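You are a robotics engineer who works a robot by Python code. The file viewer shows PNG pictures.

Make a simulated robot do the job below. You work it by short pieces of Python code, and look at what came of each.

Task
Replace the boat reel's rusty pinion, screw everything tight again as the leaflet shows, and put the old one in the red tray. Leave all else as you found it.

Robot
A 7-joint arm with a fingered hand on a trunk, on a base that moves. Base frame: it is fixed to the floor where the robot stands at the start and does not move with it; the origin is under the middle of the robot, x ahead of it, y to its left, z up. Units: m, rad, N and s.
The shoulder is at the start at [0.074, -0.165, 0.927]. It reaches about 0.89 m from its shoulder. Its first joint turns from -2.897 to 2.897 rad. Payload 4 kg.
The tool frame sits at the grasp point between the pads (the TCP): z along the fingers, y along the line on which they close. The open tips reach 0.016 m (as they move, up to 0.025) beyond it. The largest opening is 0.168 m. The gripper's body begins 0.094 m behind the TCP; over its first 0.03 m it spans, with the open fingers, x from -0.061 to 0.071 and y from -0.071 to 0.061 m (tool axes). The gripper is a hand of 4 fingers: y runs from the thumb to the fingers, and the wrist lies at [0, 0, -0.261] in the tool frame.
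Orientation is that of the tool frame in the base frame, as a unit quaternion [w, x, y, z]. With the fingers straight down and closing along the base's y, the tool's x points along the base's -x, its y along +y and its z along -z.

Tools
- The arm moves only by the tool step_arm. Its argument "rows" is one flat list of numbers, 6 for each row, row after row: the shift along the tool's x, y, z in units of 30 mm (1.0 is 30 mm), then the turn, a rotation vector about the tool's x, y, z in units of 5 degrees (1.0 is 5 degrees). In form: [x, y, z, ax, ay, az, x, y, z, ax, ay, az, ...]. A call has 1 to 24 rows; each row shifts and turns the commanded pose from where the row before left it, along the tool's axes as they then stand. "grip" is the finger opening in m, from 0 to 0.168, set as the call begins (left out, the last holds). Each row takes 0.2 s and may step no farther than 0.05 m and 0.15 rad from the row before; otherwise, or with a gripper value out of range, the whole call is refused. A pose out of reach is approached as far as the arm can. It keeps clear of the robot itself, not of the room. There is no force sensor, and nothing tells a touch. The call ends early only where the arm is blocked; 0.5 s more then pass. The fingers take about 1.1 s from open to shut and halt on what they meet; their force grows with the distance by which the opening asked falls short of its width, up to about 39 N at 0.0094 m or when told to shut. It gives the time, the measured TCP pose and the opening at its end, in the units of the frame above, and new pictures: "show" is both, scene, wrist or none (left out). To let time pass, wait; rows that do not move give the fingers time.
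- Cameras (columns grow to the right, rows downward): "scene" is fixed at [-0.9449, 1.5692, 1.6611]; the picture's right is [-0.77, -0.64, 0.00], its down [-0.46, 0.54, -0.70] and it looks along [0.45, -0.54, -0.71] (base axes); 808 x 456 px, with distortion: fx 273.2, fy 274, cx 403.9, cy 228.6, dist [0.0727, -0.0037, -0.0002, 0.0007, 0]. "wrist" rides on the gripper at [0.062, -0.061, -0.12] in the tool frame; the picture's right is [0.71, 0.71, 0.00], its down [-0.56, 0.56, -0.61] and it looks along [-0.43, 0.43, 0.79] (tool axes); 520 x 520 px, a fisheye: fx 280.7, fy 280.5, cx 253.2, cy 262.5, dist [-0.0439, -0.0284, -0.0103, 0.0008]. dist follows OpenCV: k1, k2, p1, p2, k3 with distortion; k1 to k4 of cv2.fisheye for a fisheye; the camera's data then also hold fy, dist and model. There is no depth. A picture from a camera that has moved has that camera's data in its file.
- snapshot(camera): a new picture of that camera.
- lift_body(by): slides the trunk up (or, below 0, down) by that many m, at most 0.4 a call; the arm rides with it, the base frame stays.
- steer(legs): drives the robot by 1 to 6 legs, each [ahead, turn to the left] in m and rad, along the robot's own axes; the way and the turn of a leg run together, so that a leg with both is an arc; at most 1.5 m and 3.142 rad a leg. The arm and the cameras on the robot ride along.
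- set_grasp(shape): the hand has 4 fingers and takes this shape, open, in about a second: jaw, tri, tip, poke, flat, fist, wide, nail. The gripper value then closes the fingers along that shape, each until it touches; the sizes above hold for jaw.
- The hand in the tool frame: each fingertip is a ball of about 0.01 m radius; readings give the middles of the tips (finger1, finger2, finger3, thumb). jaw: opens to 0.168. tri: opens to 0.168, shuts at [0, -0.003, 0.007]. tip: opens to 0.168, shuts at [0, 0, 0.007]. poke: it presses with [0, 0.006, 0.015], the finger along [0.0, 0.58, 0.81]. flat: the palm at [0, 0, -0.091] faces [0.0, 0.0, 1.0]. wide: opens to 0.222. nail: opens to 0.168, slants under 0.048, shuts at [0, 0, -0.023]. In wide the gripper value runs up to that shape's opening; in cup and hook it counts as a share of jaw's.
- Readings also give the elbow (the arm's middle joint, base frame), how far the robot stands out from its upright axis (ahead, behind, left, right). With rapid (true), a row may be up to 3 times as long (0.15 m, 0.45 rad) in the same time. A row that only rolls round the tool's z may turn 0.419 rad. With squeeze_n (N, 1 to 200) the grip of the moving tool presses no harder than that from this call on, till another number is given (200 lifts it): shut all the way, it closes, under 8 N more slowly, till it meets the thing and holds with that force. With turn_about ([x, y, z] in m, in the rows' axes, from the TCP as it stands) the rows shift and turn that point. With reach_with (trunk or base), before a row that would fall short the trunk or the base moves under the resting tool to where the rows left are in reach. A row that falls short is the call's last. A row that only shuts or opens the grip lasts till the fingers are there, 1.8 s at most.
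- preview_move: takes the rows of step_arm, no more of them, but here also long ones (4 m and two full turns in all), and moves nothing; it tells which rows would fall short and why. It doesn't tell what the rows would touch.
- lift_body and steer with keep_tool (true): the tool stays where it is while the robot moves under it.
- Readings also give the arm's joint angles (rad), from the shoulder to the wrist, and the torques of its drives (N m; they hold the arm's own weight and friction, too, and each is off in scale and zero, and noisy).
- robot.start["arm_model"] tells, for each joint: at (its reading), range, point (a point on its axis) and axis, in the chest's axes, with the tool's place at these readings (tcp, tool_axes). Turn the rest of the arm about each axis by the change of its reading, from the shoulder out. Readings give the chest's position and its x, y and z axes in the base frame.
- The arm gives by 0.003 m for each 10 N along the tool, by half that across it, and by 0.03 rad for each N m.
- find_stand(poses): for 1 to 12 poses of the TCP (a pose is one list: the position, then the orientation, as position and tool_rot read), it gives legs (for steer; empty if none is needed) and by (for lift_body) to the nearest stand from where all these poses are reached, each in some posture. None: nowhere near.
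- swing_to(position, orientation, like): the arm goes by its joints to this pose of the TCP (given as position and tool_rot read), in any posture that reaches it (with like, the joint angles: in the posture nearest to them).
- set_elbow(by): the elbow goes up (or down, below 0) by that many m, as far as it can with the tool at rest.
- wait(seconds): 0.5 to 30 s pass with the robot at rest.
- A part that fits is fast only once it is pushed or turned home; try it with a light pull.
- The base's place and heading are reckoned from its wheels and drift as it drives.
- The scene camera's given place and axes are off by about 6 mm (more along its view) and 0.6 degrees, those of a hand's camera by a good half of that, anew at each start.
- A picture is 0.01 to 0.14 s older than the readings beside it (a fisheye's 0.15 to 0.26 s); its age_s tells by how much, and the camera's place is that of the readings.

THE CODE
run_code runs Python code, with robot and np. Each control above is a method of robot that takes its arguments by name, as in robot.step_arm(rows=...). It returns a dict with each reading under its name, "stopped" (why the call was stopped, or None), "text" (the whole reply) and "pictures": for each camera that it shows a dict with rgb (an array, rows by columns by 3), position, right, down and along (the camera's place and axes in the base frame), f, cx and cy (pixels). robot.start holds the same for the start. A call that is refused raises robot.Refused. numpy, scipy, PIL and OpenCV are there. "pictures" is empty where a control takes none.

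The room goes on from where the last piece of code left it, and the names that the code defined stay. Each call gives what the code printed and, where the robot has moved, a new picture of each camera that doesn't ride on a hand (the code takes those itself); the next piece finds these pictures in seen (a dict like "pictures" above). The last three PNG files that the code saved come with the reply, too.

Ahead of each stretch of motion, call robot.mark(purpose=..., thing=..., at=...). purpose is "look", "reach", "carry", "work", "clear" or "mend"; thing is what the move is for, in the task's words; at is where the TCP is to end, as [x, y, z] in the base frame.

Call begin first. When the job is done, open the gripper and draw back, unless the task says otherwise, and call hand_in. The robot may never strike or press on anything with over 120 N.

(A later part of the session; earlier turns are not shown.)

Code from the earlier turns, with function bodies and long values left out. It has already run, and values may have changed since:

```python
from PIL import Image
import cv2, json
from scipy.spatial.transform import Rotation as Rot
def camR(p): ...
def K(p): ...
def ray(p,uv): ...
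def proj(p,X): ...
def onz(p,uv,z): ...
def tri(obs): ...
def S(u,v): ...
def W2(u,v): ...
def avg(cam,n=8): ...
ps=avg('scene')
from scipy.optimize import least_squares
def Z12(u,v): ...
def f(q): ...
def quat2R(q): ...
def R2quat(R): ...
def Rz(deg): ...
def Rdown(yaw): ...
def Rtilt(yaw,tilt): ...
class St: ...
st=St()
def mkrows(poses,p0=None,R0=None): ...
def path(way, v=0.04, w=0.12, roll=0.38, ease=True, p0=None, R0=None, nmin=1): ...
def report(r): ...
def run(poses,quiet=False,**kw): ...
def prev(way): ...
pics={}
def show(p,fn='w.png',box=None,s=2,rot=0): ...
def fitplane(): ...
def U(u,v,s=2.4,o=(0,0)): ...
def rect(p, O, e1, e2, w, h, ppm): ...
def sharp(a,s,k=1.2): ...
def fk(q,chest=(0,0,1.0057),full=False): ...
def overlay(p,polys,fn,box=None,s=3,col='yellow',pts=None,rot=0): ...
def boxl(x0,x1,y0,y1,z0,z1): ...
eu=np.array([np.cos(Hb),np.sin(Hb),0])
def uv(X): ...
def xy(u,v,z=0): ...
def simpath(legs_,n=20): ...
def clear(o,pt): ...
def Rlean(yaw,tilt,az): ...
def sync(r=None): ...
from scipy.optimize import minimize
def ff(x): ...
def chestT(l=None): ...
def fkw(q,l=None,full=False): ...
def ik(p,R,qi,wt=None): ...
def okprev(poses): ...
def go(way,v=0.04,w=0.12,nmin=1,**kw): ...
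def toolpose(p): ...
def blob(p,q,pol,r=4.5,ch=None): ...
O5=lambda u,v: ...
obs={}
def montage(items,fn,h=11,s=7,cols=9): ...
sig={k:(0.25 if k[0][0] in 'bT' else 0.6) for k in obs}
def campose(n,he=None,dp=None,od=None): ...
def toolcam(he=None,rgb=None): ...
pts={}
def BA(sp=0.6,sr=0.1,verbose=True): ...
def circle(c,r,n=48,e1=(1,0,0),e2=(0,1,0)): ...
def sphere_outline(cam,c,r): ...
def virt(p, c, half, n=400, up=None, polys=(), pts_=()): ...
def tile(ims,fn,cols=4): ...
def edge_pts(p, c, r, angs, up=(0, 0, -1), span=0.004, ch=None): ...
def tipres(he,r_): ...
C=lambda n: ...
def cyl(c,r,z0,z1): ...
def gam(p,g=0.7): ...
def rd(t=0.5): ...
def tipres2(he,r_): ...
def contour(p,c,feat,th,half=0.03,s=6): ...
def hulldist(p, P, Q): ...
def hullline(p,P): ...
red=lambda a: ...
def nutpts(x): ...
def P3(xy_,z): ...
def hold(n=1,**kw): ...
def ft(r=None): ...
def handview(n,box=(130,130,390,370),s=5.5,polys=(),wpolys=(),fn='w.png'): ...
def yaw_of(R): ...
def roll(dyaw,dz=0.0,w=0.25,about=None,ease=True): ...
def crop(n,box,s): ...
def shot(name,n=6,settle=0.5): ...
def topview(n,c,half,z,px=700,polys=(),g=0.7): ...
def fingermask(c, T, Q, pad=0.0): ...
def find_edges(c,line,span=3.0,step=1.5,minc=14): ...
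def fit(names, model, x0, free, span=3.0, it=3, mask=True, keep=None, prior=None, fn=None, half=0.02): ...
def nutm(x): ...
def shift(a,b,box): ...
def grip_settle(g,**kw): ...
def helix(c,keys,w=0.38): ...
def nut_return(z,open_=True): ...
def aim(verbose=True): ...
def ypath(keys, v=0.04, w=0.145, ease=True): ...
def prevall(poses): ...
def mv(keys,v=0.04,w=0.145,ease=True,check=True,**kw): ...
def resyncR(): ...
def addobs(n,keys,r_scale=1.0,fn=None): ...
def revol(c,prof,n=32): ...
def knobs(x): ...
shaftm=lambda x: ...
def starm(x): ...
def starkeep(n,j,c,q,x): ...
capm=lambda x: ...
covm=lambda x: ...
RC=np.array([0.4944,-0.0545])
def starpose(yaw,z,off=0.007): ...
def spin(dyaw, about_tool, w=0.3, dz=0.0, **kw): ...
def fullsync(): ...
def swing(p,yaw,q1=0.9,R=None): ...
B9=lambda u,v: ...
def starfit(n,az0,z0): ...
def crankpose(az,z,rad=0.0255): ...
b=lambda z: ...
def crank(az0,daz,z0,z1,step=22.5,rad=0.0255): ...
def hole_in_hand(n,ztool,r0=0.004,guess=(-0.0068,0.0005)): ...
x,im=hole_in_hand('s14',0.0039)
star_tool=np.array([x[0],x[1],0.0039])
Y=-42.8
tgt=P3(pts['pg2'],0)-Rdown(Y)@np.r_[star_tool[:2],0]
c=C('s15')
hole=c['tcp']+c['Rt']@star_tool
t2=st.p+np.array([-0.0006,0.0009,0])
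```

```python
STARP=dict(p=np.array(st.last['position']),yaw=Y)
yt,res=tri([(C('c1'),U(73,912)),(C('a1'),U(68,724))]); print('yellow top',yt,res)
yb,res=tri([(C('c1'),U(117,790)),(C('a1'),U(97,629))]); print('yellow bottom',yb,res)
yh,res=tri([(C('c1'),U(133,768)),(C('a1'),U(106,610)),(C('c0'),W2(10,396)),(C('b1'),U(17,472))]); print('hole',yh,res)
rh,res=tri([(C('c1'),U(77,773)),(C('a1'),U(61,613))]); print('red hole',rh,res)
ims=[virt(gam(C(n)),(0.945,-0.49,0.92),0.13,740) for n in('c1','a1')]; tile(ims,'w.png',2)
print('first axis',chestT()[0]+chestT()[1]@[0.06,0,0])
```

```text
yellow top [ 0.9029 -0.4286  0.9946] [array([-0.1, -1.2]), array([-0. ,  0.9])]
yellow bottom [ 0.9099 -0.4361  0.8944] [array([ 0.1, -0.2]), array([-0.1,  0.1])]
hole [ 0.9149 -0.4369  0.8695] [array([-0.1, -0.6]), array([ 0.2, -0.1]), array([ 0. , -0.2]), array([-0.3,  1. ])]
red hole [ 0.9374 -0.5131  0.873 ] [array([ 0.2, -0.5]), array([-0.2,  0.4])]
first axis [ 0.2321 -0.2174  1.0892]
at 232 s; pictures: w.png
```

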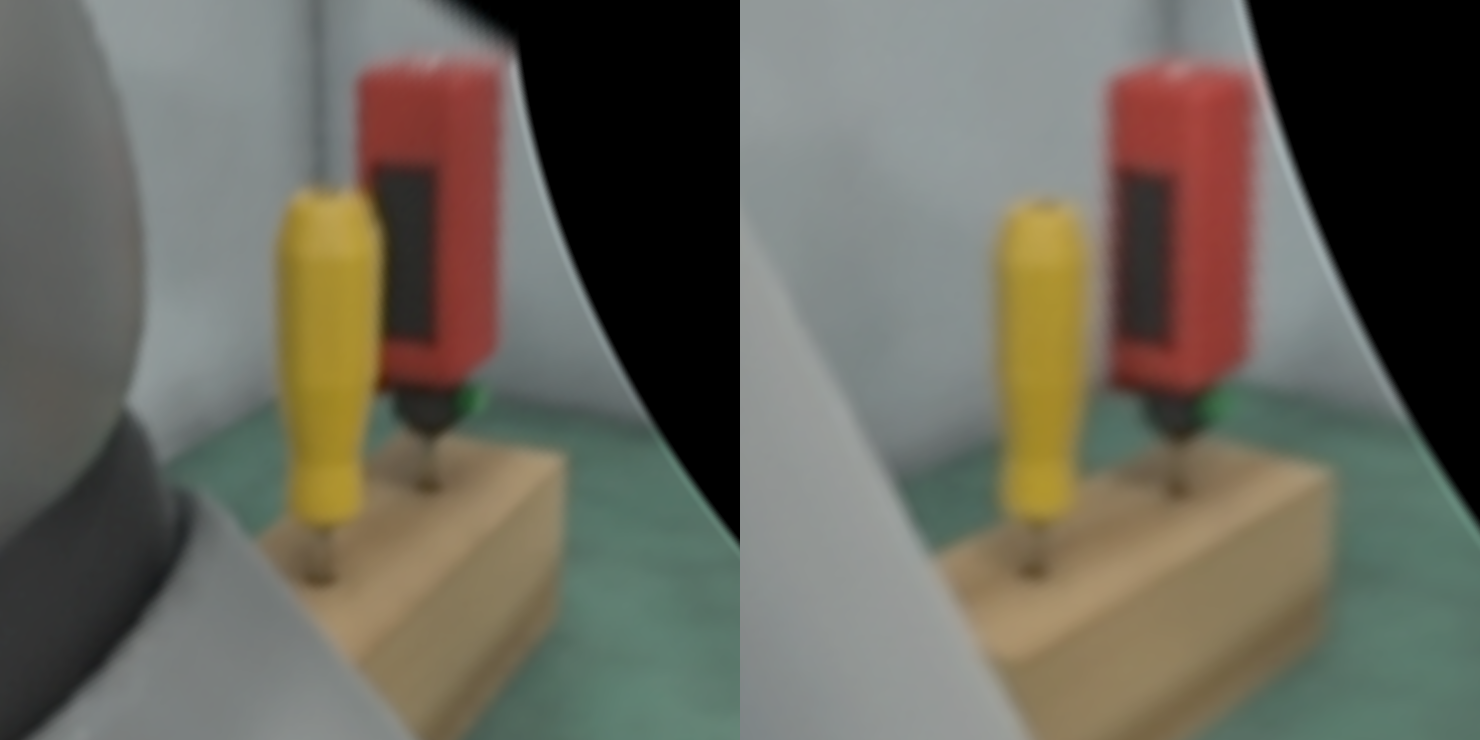

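```python
rod=onz(C('c3'),U(1153,980),1.087); print(rod, tri([(C('c3'),U(1153,980)),(ps,Z12(1317,155))]))
d=ray(C('c3'),U(1153,980)); o=C('c3')['position']; print([np.round(o+d*t,3) for t in (0.28,0.3,0.32,0.34)])
print('rod base',onz(C('c2'),U(440,775),0.83),onz(C('n1'),U(620,1240,5.5,(130,130)),0.82), onz(C('n1'),U(222,1260,5.5,(130,130)),0.82))
YD=np.array([0.915,-0.437]); l=dict(st.last); l['chest position']=[0.173,-0.2057,1.1065]; keep_=st.last; st.last=l
for z,t in((1.03,8),(1.03,9),(0.955,8),(0.955,6),(0.955,4.5)):
    q,e=ik(P3(YD,z),Rlean(-28,t,-18),[0.12,0,0.9,0.8,0,1.3,-1.4],[0.01]*7); P=fkw(q,full=True)[2]; s,el=P[2],P[3]
    u_=np.linspace(0,1,30)[:,None]; A=s+(el-s)*u_; i=np.argmin(np.linalg.norm(A[:,:2]-[0.542,-0.376],axis=1))
    print(z,t,np.round(q,2),round(e,2),'upper arm near rod',A[i],np.linalg.norm(A[i,:2]-[0.542,-0.376]).round(3))
st.last=keep_
```

```text
[ 0.5307 -0.3713  1.087 ] (array([ 0.5309, -0.3717,  1.0881]), [array([0.3, 0.5]), array([0. , 0.2])])
[array([ 0.539, -0.308,  1.092]), array([ 0.536, -0.328,  1.091]), array([ 0.534, -0.348,  1.089]), array([ 0.531, -0.368,  1.087])]
rod base [ 0.5321 -0.38    0.83  ] [ 0.5285 -0.3882  0.82  ] [ 0.4046 -0.4296  0.82  ]
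1.03 8 [ 0.12  0.    0.93  0.58  0.    1.49 -1.4 ] 0.0 upper arm near rod [ 0.5573 -0.3215  1.2035] 0.057
1.03 9 [ 0.12  0.    0.88  0.67  0.    1.44 -1.4 ] 0.0 upper arm near rod [ 0.56   -0.3225  1.2168] 0.056
0.955 8 [ 0.12  0.    0.9   0.89  0.    1.21 -1.39] 0.0 upper arm near rod [ 0.5621 -0.3231  1.2131] 0.057
0.955 6 [ 0.12  0.    0.96  0.77  0.    1.3  -1.39] 0.0 upper arm near rod [ 0.5603 -0.3226  1.1975] 0.056
0.955 4.5 [ 0.12  0.    1.02  0.66  0.    1.38 -1.39] 0.0 upper arm near rod [ 0.5571 -0.3216  1.1833] 0.056
at 232 s; pictures: none, as the robot has not moved
```

```python
r=mv([(P3(st.p,0.85),Y,0.012),(P3(st.p-0.015*eu,0.93),Y,0.03)],quiet=True)
robot.mark(purpose='reach',thing='the yellow screwdriver',at=[0.915,-0.437,0.955])
r=robot.lift_body(by=0.016); st.last=r; print(r['chest position'],r['trunk travel left (down, up)'])
r=robot.set_grasp(shape='jaw'); st.last=r; rd(); fullsync(); print(st.p,st.yaw)
RL=Rlean(-28,10,-18)
r=go([((0.74,-0.15,1.01),Rlean(-35,4,-18)),((0.85,-0.385,1.04),RL)]); ft(); print(r['joint angles'],r['elbow'])
p=shot('d1',8); report(st.last)
tile([handview('d1',(60,60,460,360),2.4)],'w.png',2)
```

```text
[0.1738, -0.2055, 1.1053] [-0.589, 0.001]
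[0.6983 0.0395 0.9458] -42.81544094824583
t 239.0 pos [0.8493, -0.3871, 1.0426] err mm [-0.7 -2.1  2.6] rot err deg [ 0.33 -0.09  0.15] grip 0.1678 stopped None
  tips mm [[93.6, 0.0, 7.0], [0.0, 92.7, 7.0], [-92.6, 0.2, 6.5], [0.7, -94.4, 7.1]] q7 -1.269 tq [-0.12, -0.36, -22.26, -6.33, 0.07, -0.25, -0.04]
[0.487, -0.576, 0.513, 1.244, 0.087, 1.211, -1.269] [0.5239, -0.3388, 1.3158]
t 239.5 pos [0.8492, -0.386, 1.0412] err mm [-0.8 -1.   1.2] rot err deg [ 0.24 -0.07 -0.11] grip 0.1678 stopped None
at 240 s; pictures: scene, w.png
```

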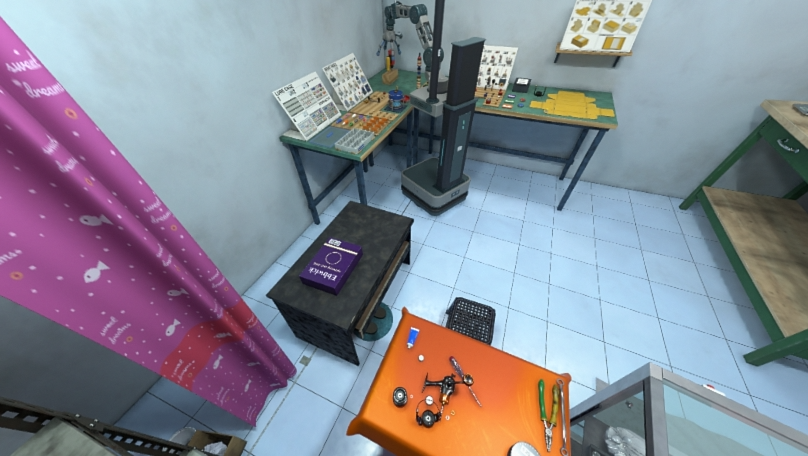

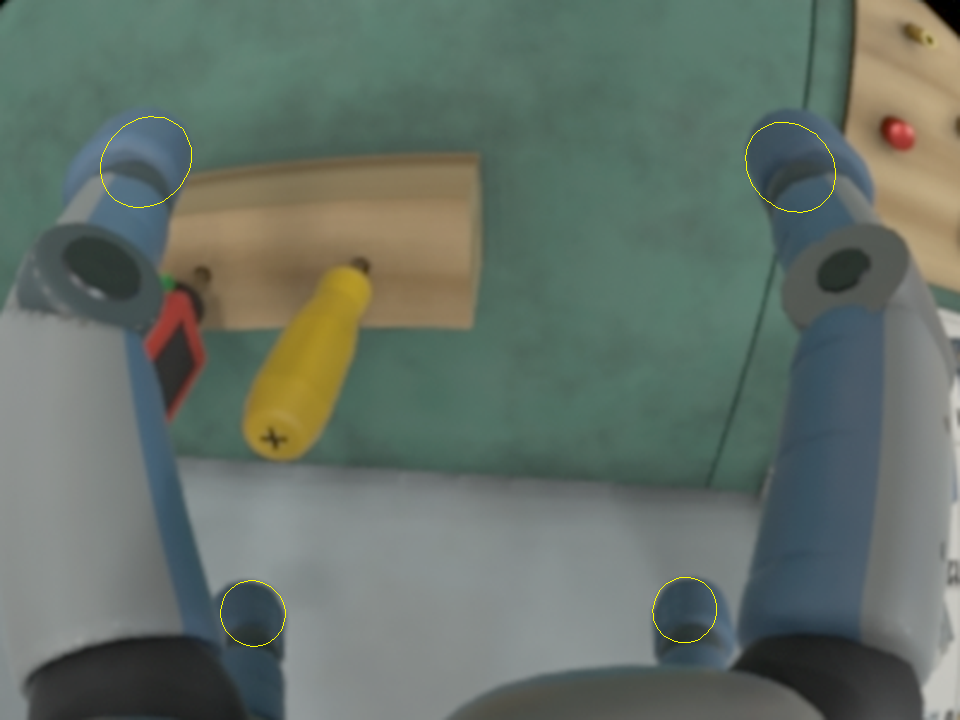

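```python
B24=lambda u,v:U(u,v,2.4,(60,60))
yt,res=tri([(C('d1'),B24(274,439)),(C('c1'),U(73,912)),(C('a1'),U(68,724))]); print('top',yt,res)
yh,res=tri([(C('d1'),B24(360,265)),(C('c1'),U(133,768)),(C('a1'),U(106,610)),(C('c0'),W2(10,396))]); print('hole',yh,res)
def revol_ax(o,ax,prof,n=32):
    ax=np.array(ax)/np.linalg.norm(ax); e1=np.cross(ax,[0,1,0]); e1/=np.linalg.norm(e1); e2=np.cross(ax,e1)
    return np.concatenate([circle(np.array(o)+ax*z,r,n,e1,e2) for r,z in prof])
# x: bottom of handle (3), lean (2), length, R, ferrule r, top r, z of shoulder, z of taper start
def drvm(x):
    ax=[x[3],x[4],1.]
    return [revol_ax(x[:3],ax,[(x[7],0.02),(x[6],x[10]),(x[6],x[9]),(x[8],x[5])]),revol_ax(x[:3],ax,[(x[7],0.0),(x[7],0.014)])]
dx=np.array([0.913,-0.4365,0.892,0,0,0.103,0.0155,0.0095,0.0105,0.088,0.045])
dx=fit(['d1','c1','a1'],drvm,dx,range(11),span=4,it=4,prior=[1e-2,1e-2,1e-2,.1,.1,1e-2,3e-3,3e-3,3e-3,5e-3,5e-3],half=0.07,fn='w.png'); print(dx,fit.rms)
```

```text
top [ 0.9171 -0.4397  0.9905] [array([ 0.4, -0.7]), array([ 0.8, -0.7]), array([-0.6,  1. ])]
hole [ 0.9143 -0.4363  0.8704] [array([-0. ,  0.4]), array([-0.2, -0.4]), array([0.2, 0.1]), array([-0.1, -0. ])]
[ 0.9136 -0.4378  0.8941 -0.0179 -0.0124  0.0998  0.0149  0.0113  0.0118  0.088   0.047 ] 0.25581333107609794
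at 240 s; pictures: w.png
```

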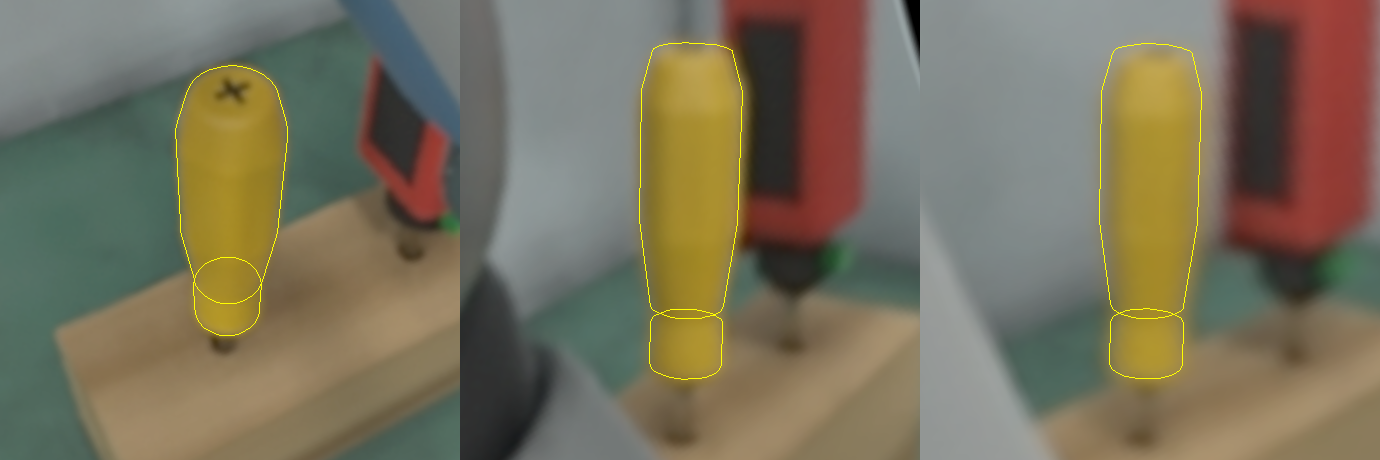

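```python
YD=np.array([0.9145,-0.4385]); resyncR(); aim()
r=go([(P3(YD,1.028),Rlean(-28,8.5,-18))],grip=0.07,v=0.025); print(r['joint angles'])
p=shot('d2',8); report(st.last); ft()
dx2=fit(['d1','d2','c1'],drvm,dx,range(11),span=4,it=4,prior=[1e-2,1e-2,1e-2,.1,.1,1e-2,3e-3,3e-3,3e-3,5e-3,5e-3],half=0.07); print(dx2,fit.rms)
tile([handview('d2',(130,130,390,370),2.9)]+fit.ims[:2],'w.png',2)
```

```text
aim-tracked mm [-0.6  0.  -0.1]
t 241.0 pos [0.9144, -0.4383, 1.0272] err mm [-0.1  0.2 -0.8] rot err deg [ 0.19 -0.3  -0.08] grip 0.0774 stopped None
[0.295, -0.229, 0.916, 0.607, 0.04, 1.466, -1.377]
t 241.6 pos [0.9146, -0.4381, 1.0271] err mm [ 0.1  0.4 -0.9] rot err deg [ 0.19 -0.3  -0.08] grip 0.0683 stopped None
  tips mm [[43.0, 0.0, 5.9], [0.3, 43.4, 5.8], [-43.9, -0.3, 5.8], [-0.2, -43.1, 6.7]] q7 -1.382 tq [-0.26, 0.03, -26.96, -6.42, 0.02, -0.2, -0.02]
[ 0.9129 -0.4369  0.8952 -0.0161 -0.0191  0.0997  0.0154  0.0111  0.0116  0.0865  0.0572] 0.32086592734526675
at 242 s; pictures: scene, w.png
```

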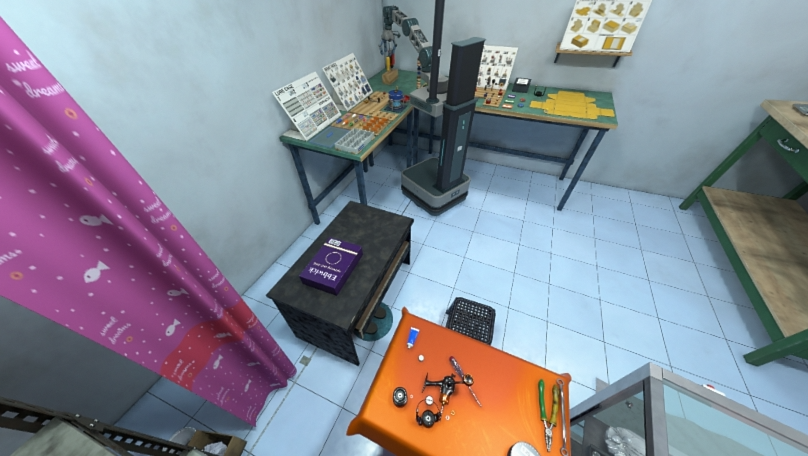

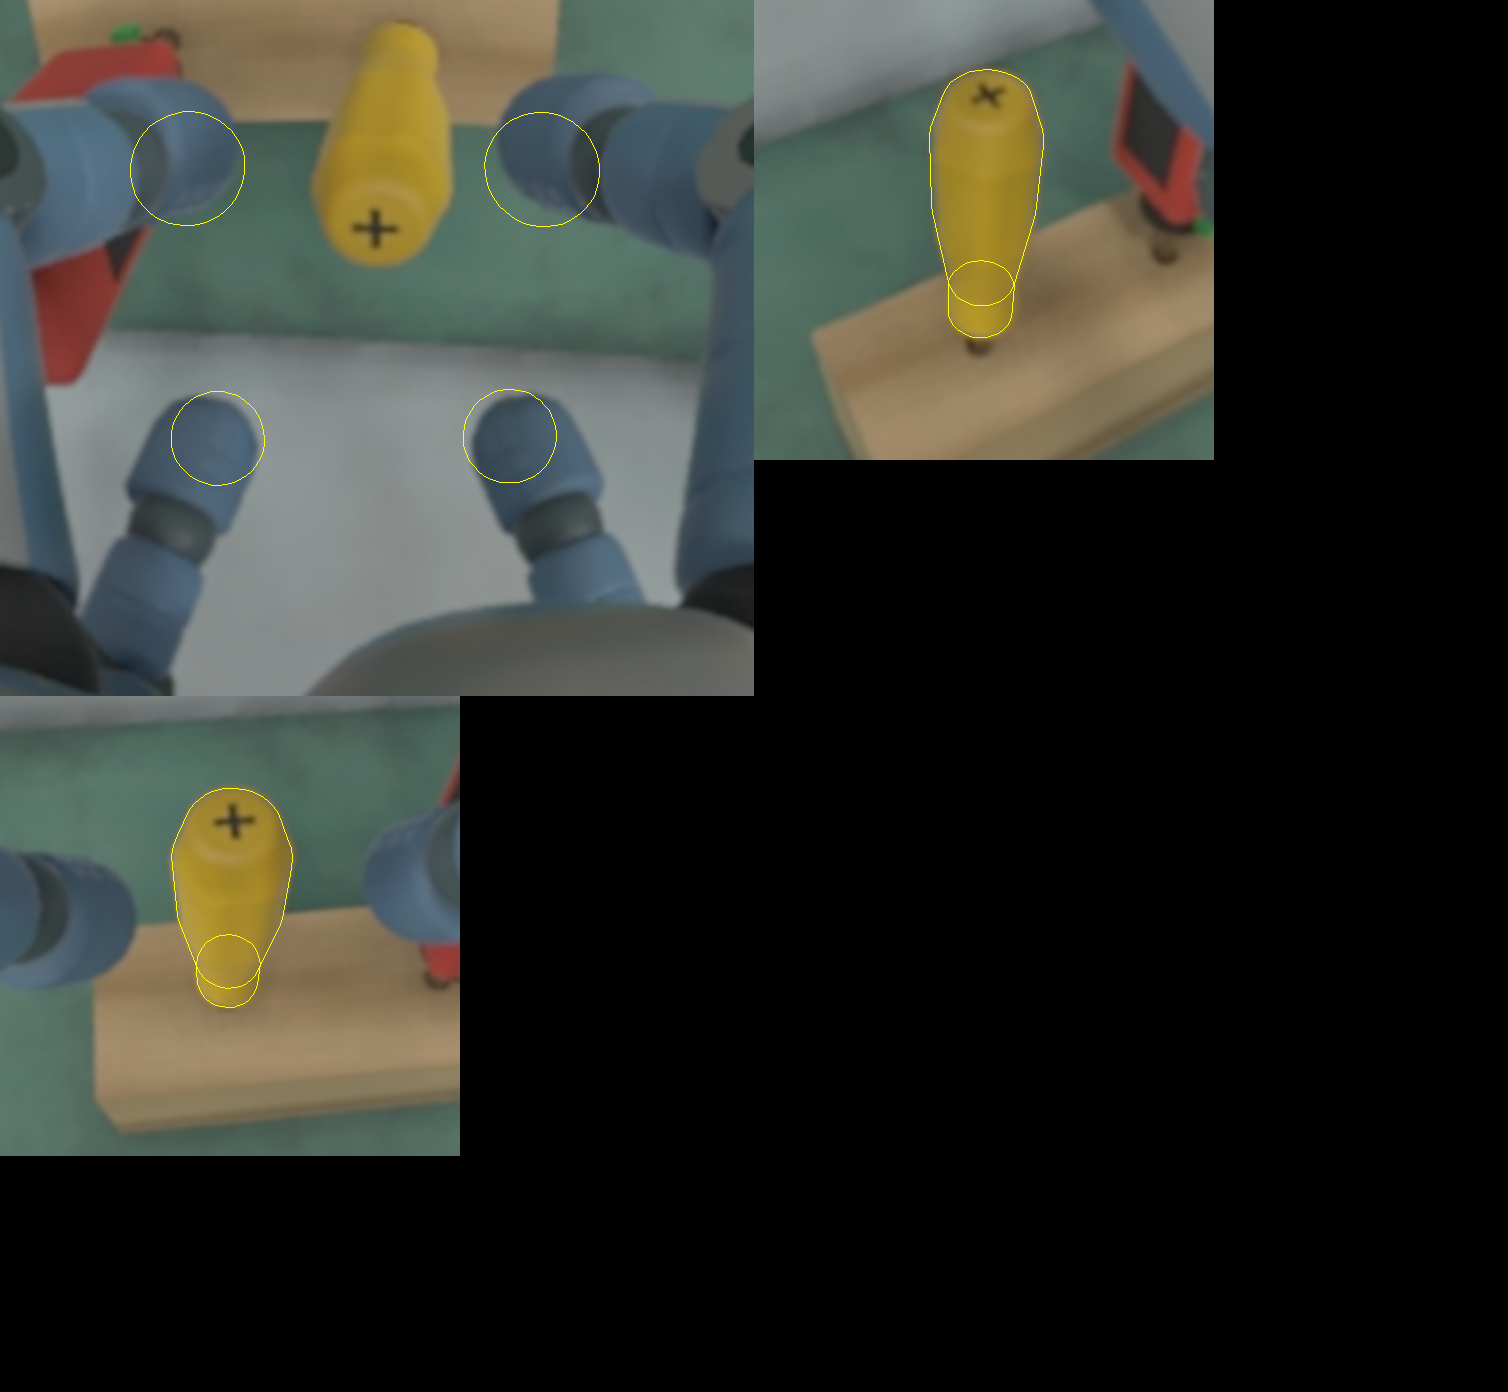

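```python
YG=np.array([0.9115,-0.4378]); aim()
RG=Rlean(-28,4,-18)
r=go([(P3(YG,0.995),Rlean(-28,6.3,-18)),(P3(YG,0.960),RG)],v=0.012,grip=0.058); print(r['joint angles']); ft()
r=grip_settle(0.0,squeeze_n=20); report(r); ft()
p=shot('d3',6,settle=0)
handview('d3',(110,90,410,380),4)
```

```text
aim-tracked mm [-0.8 -0.1 -0. ]
t 243.5 pos [0.9109, -0.4368, 0.9599] err mm [-0.6  1.  -0.1] rot err deg [ 0.07 -0.39  0.1 ] grip 0.0593 stopped None
[0.314, -0.248, 1.033, 0.627, 0.016, 1.407, -1.353]
  tips mm [[38.2, 0.1, 6.6], [-0.1, 38.3, 6.0], [-38.2, -0.4, 5.3], [-0.5, -37.9, 5.5]] q7 -1.353 tq [0.69, -0.49, -27.88, -6.58, -0.13, -0.19, -0.01]
t 246.0 pos [0.9109, -0.4367, 0.9597] err mm [-0.6  1.1 -0.3] rot err deg [ 0.1  -0.28  0.1 ] grip 0.0242 stopped None
  tips mm [[19.9, -0.2, 6.3], [-0.3, 23.7, 6.1], [-22.8, 0.1, 6.7], [-0.4, -18.4, 6.1]] q7 -1.351 tq [0.09, 0.26, -27.86, -6.78, -0.15, -0.11, 0.04]
at 246 s; pictures: scene, w.png
```

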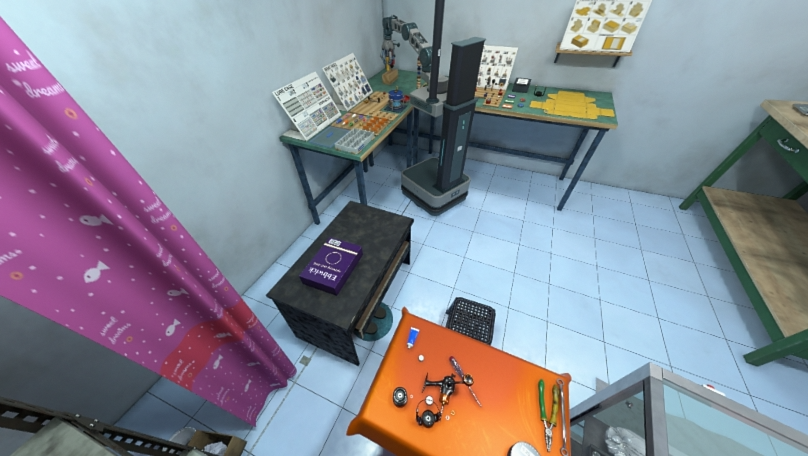

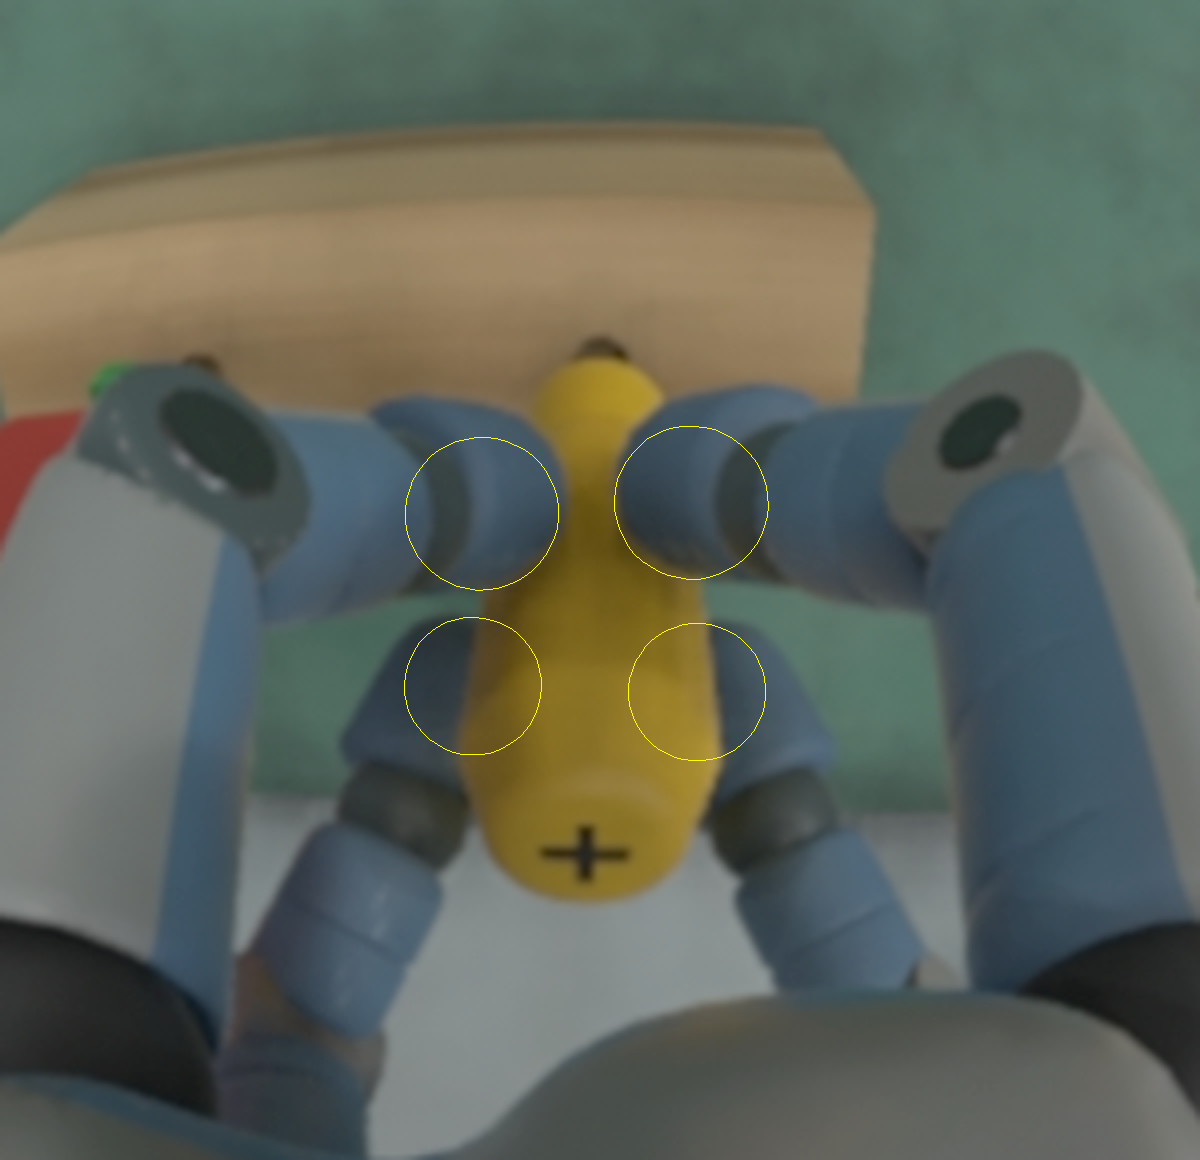

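```python
aim(); HOLE=np.array([0.9140,-0.4365,0.8704]); G0=(st.p.copy(),st.R.copy()); axl=np.array([np.sin(np.radians(-18)),-np.cos(np.radians(-18)),0])
def drawpose(s,k=3.6/0.08):
    Q=Rot.from_rotvec(axl*np.radians(k*s)).as_matrix(); return (HOLE+Q@(G0[0]+[0,0,s]-HOLE),Q@G0[1])
P=[drawpose(s) for s in (0.004,0.012,0.022,0.033,0.045,0.057,0.068,0.077,0.082)]
prevall(P)
robot.mark(purpose='carry',thing='the yellow screwdriver, to the cover screws',at=[0.555,-0.063,1.04])
r=run(P); ft(); print(r['joint angles'])
p=shot('d4',8); report(st.last)
tile([handview('d4',(180,110,340,330),5),Image.fromarray(avg('scene')['rgb'][20:100,360:420]).resize((825,1100),Image.LANCZOS)],'w.png',2)
```

```text
aim-tracked mm [-1.3  0.5 -0.3]
t 248.2 pos [0.9004, -0.4358, 1.0395] err mm [ 0.7 -1.9 -1.6] rot err deg [0.04 0.33 0.03] grip 0.025 stopped None
  tips mm [[19.9, -0.2, 6.3], [-0.3, 23.7, 6.1], [-22.8, 0.1, 6.7], [0.2, -17.2, 6.7]] q7 -1.445 tq [-0.63, 0.62, -26.77, -6.55, 0.02, -0.23, -0.03]
[0.29, -0.236, 0.853, 0.675, 0.117, 1.484, -1.445]
t 248.7 pos [0.9006, -0.4344, 1.0399] err mm [ 0.9 -0.5 -1.2] rot err deg [ 0.06 -0.03  0.16] grip 0.025 stopped None
at 249 s; pictures: scene, w.png
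```

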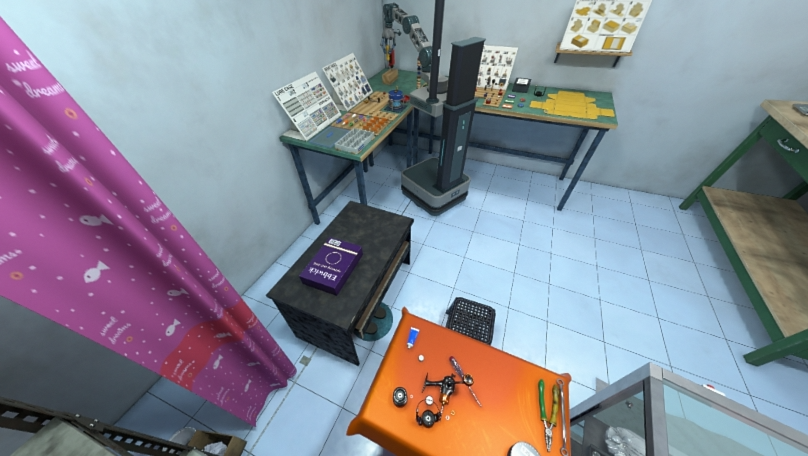

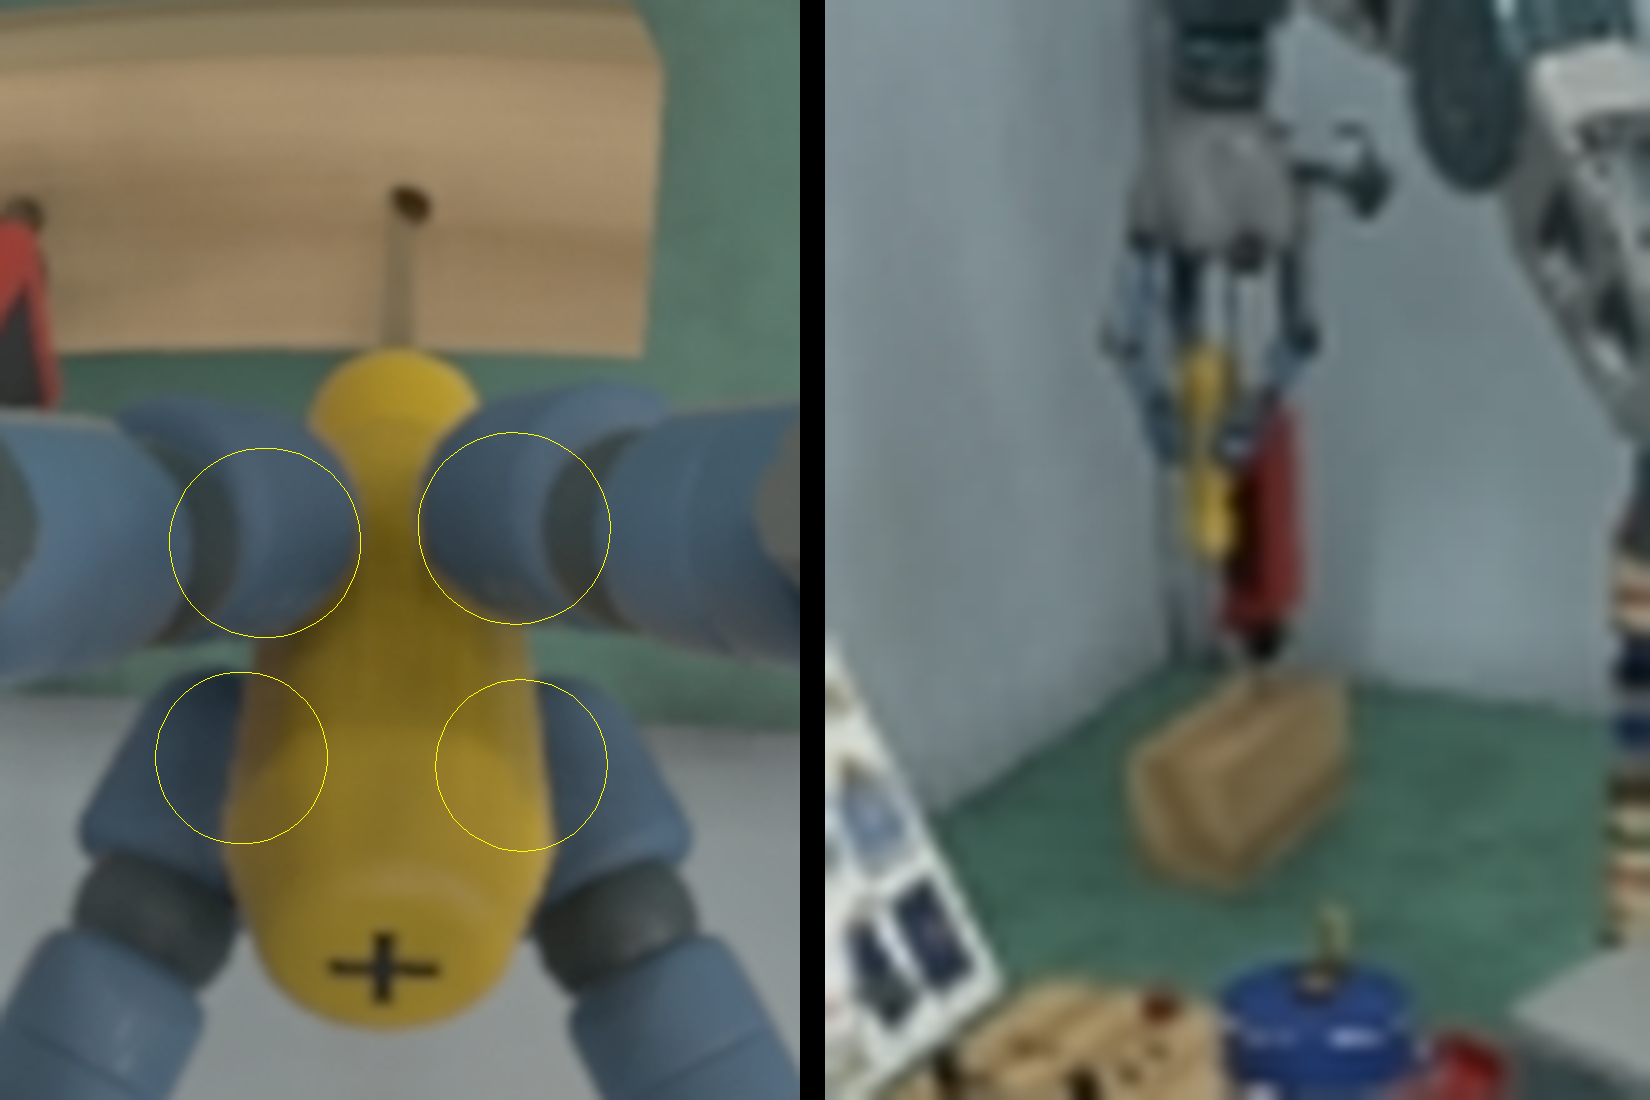

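```python
aim()
r=go([((0.87,-0.42,1.062),Rlean(-28,7,-18)),((0.72,-0.25,1.075),Rlean(-50,2,-18)),((0.60,-0.10,1.07),Rdown(-100))]); st.yaw=-100; ft(); print(r['joint angles'])
p=shot('d5',12); report(st.last)
def zoom(n,box,s,g=0.7,st_=True):
    a=pics[n]['rgb'][box[1]:box[3],box[0]:box[2]].astype(float)
    if st_: lo,hi=np.percentile(a,[0.5,99.5]); a=np.clip((a-lo)/(hi-lo),0,1)**g*255
    return Image.fromarray(a.astype(np.uint8)).resize((int((box[2]-box[0])*s),int((box[3]-box[1])*s)),Image.BICUBIC)
tile([handview('d5',(110,70,410,340),2.6),zoom('d5',(240,135,280,190),12.7),zoom('d4',(240,135,280,190),12.7)],'w.png',3)
```

```text
aim-tracked mm [ 0.1 -0.1  0.4]
t 252.4 pos [0.6006, -0.1012, 1.0693] err mm [ 0.6 -1.2 -0.7] rot err deg [ 0.15 -0.18  0.1 ] grip 0.025 stopped None
  tips mm [[19.9, -0.2, 6.3], [-0.3, 23.7, 6.1], [-22.8, 0.1, 6.7], [-0.3, -16.4, 4.1]] q7 0.876 tq [-0.24, 0.27, -10.02, -6.48, -0.14, -0.1, 0.0]
[0.23, -1.122, -0.15, 1.979, -0.005, 1.309, 0.876]
t 252.9 pos [0.6003, -0.1013, 1.0692] err mm [ 0.3 -1.3 -0.8] rot err deg [ 0.24 -0.1   0.18] grip 0.025 stopped None
at 253 s; pictures: scene
```

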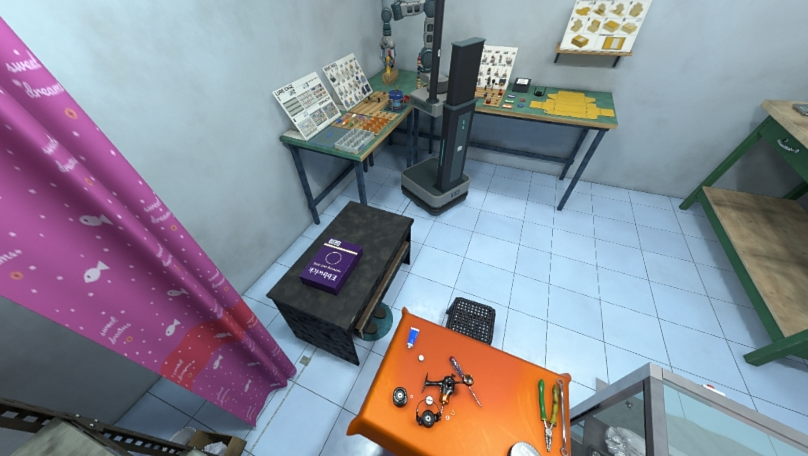

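```python
a=handview('d5',(110,70,410,340),2.6,fn='tmp.jpg'); b=zoom('d5',(240,135,280,190),10); c_=zoom('d4',(240,135,280,190),10)
def hcat(ims,fn):
    im=Image.new('RGB',(sum(i.width for i in ims),max(i.height for i in ims))); x=0
    for i in ims: im.paste(i,(x,0)); x+=i.width
    im.save(fn)
hcat([a,b,c_],'w.png')
```

```text
at 253 s; pictures: w.png
```

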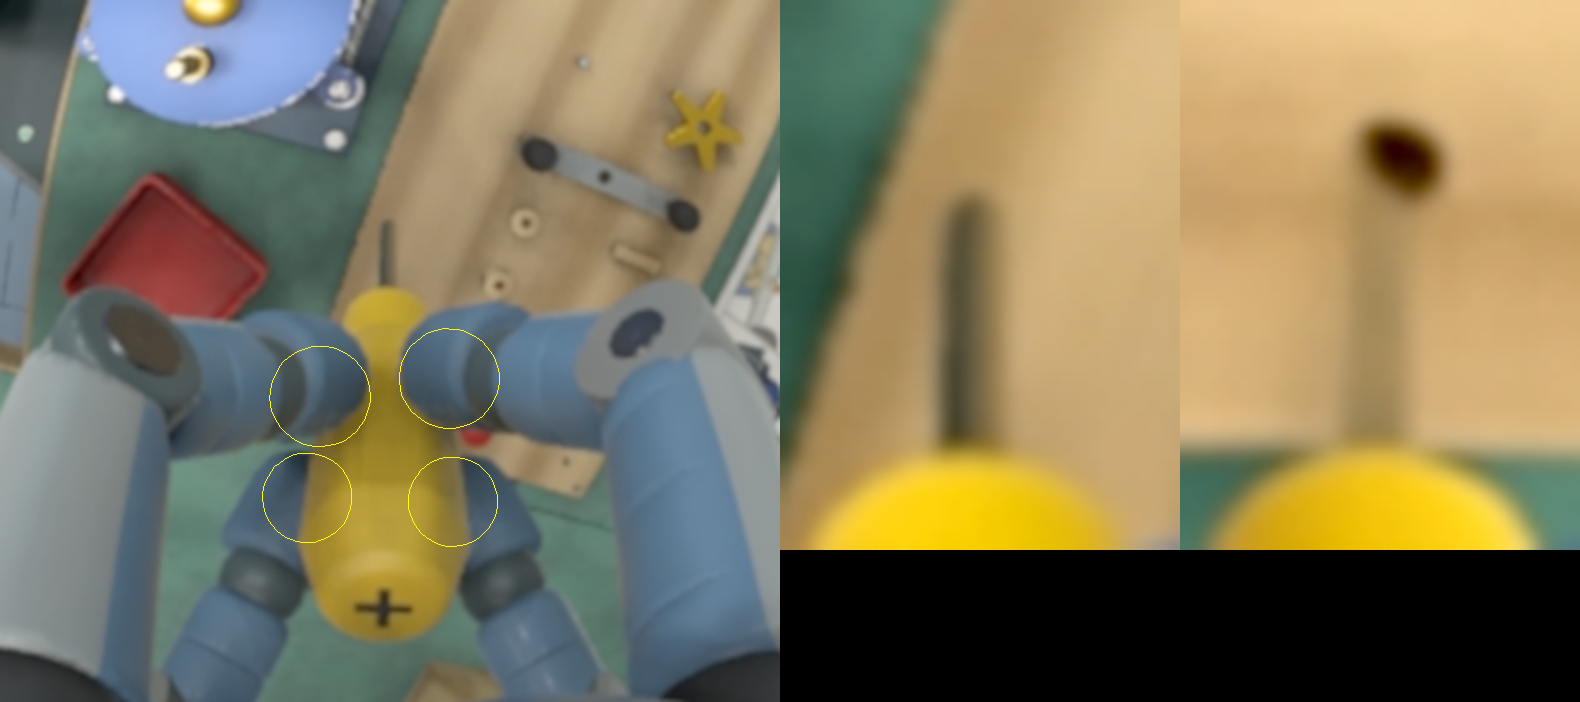

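```python
def handcam(n):
    # camera in a frame with the tool's origin, z up (tool frame flipped)
    F=np.diag([-1.,1,-1]); t=toolcam(rgb=pics[n]['rgb']); q=dict(t)
    for k in('position','right','down','along'): q[k]=F@t[k]
    q['tcp']=np.zeros(3); q['Rt']=F; return q
_C=C
def C(n): return handcam(n[1:]) if n.startswith('@') else campose(n)
class PD(dict):
    def __missing__(s,k):
        if k.startswith('@'): return s[k[1:]]
        raise KeyError(k)
pics.pop('_t',None); pics=PD(pics)
x3=dx2.copy(); x3[:3]=[-0.003,0.0,-0.065]; x3[3:5]=[0.02,0.04]
# shape from the world views and the close hand view together
x3=fit(['@d3'],drvm,x3,[0,1,2,3,4],span=5,it=4,half=0.06); print(x3[:5],fit.rms); ims=fit.ims
c=C('d3'); F=np.diag([-1.,1,-1]); print('world',c['tcp']+c['Rt']@F@x3[:3],c['Rt']@F@np.array([x3[3],x3[4],1]))
x5=fit(['@d5'],drvm,x3,[0,1,2,3,4],span=4,it=4,half=0.06); print(x5[:5],fit.rms); ims+=fit.ims
hc=C('@d5'); ax=np.array([x5[3],x5[4],1]); ax/=np.linalg.norm(ax); d=ray(hc,(258.6,154.0))
A=np.c_[-ax,-d]; s_=np.linalg.lstsq(A,hc['position']-x5[:3],rcond=None)[0]; print('len',s_[0],'tip',x5[:3]-ax*s_[0],hc['position']+d*s_[1])
dc=ray(hc,U(383,608,2.6,(110,70))); top=x5[:3]+ax*x5[5]; print('cross',hc['position']+dc*((top[2]-hc['position'][2])/dc[2]),top)
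items=[]
for k,ns in dict(sB=['c2','s1','s10','s12','s13','s14','s2','s3','d5','s9'],sL=['c2','c3','n0','s1','s4','s5'],sF=['a1','h1','h2','h3','n6','s13','s14']).items():
    for n in ns: items.append((k+' '+n,gam(pics[n]),proj(C(n),pts[k])))
montage(items,'m.png',h=12,s=7,cols=8); tile(ims,'w.png',2)
```

```text
[-0.0004  0.0042 -0.076   0.0835  0.1497] 0.601193104709381
world [ 0.9179 -0.4349  0.8838] [0.0713 0.1138 1.0057]
[-0.0006  0.0022 -0.069   0.019   0.0894] 0.46234777410874983
len 0.08156619819555 tip [-0.0021 -0.0051 -0.1502] [-0.0077 -0.0014 -0.1504]
cross [0.0088 0.0093 0.0303] [0.0013 0.011  0.0303]
at 253 s; pictures: m.png, w.png
```

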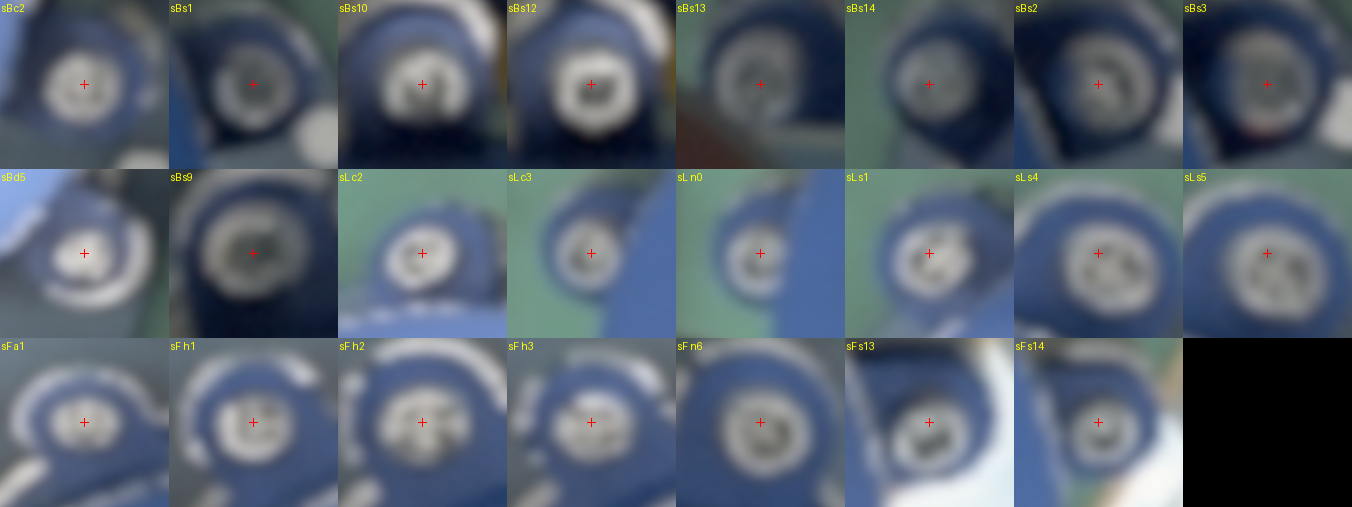

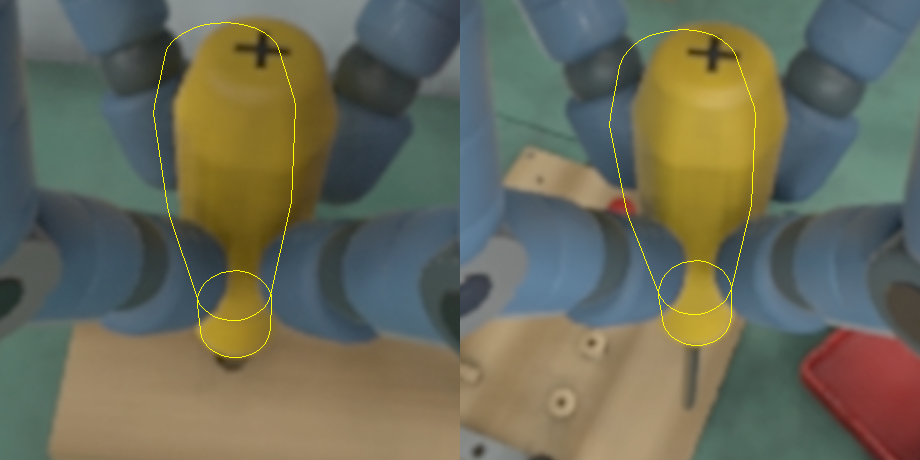

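```python
headm=lambda x:[revol((x[0],x[1],x[2]),[(0.004,-0.003),(0.004,-0.0008),(0.0032,0)])]
def headobs(k,n,X=None):
    c=C(n); X=pts[k] if X is None else X; q=proj(c,X); L=np.linalg.norm(X-c['position']); r_=0.004/L*280
    g=c['rgb'].astype(np.float32); f=g[...,0]-0.45*g[...,2]+0.3*g[...,1]
    s=6; h=r_*1.9; xs=q[0]+np.arange(-int(h*s),int(h*s)+1)/s; ys=q[1]+np.arange(-int(h*s),int(h*s)+1)/s; XX,YY=np.meshgrid(xs,ys)
    a=cv2.remap(f,XX.astype(np.float32),YY.astype(np.float32),cv2.INTER_CUBIC); from scipy.spatial import ConvexHull
    m=proj(c,headm(X)[0]); eq=ConvexHull(m).equations; Q=np.stack([XX.ravel(),YY.ravel()],1); best=None
    def score(dv):
        d=((Q-dv)@eq[:,:2].T+eq[:,2]).max(1); wi=np.exp(-((d+1.0)/0.7)**2); wo=np.exp(-((d-1.2)/0.7)**2)
        return -((a.ravel()*wi).sum()/wi.sum()-(a.ravel()*wo).sum()/wo.sum())
    g0=min(((score(np.array([i,j])),i,j) for i in np.arange(-3,3.1,1) for j in np.arange(-3,3.1,1)))
    return q+minimize(score,g0[1:],method='Nelder-Mead',options=dict(xatol=0.03,initial_simplex=np.array(g0[1:])+np.array([[0,0],[.4,0],[0,.4]]))).x
items=[]
for k in('sB','sL','sF'):
    for kk in [o for o in obs if o[0]==k]: del obs[kk]
for k,ns in dict(sB=['c2','s1','s10','s12','s13','s14','s2','d5','s9'],sL=['c2','c3','s1','s4','s5'],sF=['a1','h1','h2','h3','n6','s13','s14']).items():
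    for n in ns: obs[k,n]=headobs(k,n); sig[k,n]=0.35; items.append((k+' '+n,gam(pics[n]),obs[k,n]))
addobs('s13',['boltFR']); addobs('s14',['boltFR']); addobs('d5',['boltBR','T3'])
montage(items,'m.png',h=12,s=7,cols=8); BA(verbose=False)
for k in('sB','sL','sF'): print(k,pts[k],uv(pts[k]),np.linalg.norm(pts[k][:2]-RC),[round(np.linalg.norm(proj(C(n),pts[k])-obs[a,n]),1) for a,n in obs if a==k])
cr,res=tri([(C('d1'),B24(274,439)),(C('d2'),U(376,229,2.9,(130,130))),(C('c1'),U(73,912))]); print('cross',cr,res)
yh,res=tri([(C('d1'),B24(360,265)),(C('c1'),U(133,768)),(C('d4'),U(1405-1180,160,10,(240,135))),(C('c0'),W2(10,396))]); print('hole',yh,res)
```

```text
cost 79.2 502 he [-3.51  1.93 -1.34 -0.26 -0.09  0.17] sd [0.3  0.3  0.49 0.07 0.06 0.07] od [-0.79 -0.17  0.06]
sB [ 0.5557 -0.0635  0.8862] [ 0.512  -0.225   0.8862] 0.06192757181703755 [np.float64(0.1), np.float64(0.2), np.float64(0.1), np.float64(0.3), np.float64(0.4), np.float64(0.2), np.float64(0.4), np.float64(0.3), np.float64(0.5)]
sL [0.477  0.0042 0.8866] [ 0.4569 -0.137   0.8866] 0.061254331251646 [np.float64(0.1), np.float64(0.3), np.float64(0.1), np.float64(0.0), np.float64(0.2)]
sF [ 0.4488 -0.0958  0.8862] [ 0.4004 -0.2243  0.8862] 0.06151296793565703 [np.float64(0.2), np.float64(0.3), np.float64(0.3), np.float64(0.1), np.float64(0.3), np.float64(0.0), np.float64(0.2)]
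cross [ 0.9147 -0.4385  0.9934] [array([ 0.9, -0. ]), array([-0.9, -0.1]), array([-0.1,  0. ])]
hole [ 0.9141 -0.4353  0.8711] [array([0.7, 0.8]), array([-0.1, -0.1]), array([-0.7, -0.7]), array([0. , 0.1])]
at 253 s; pictures: m.png
```

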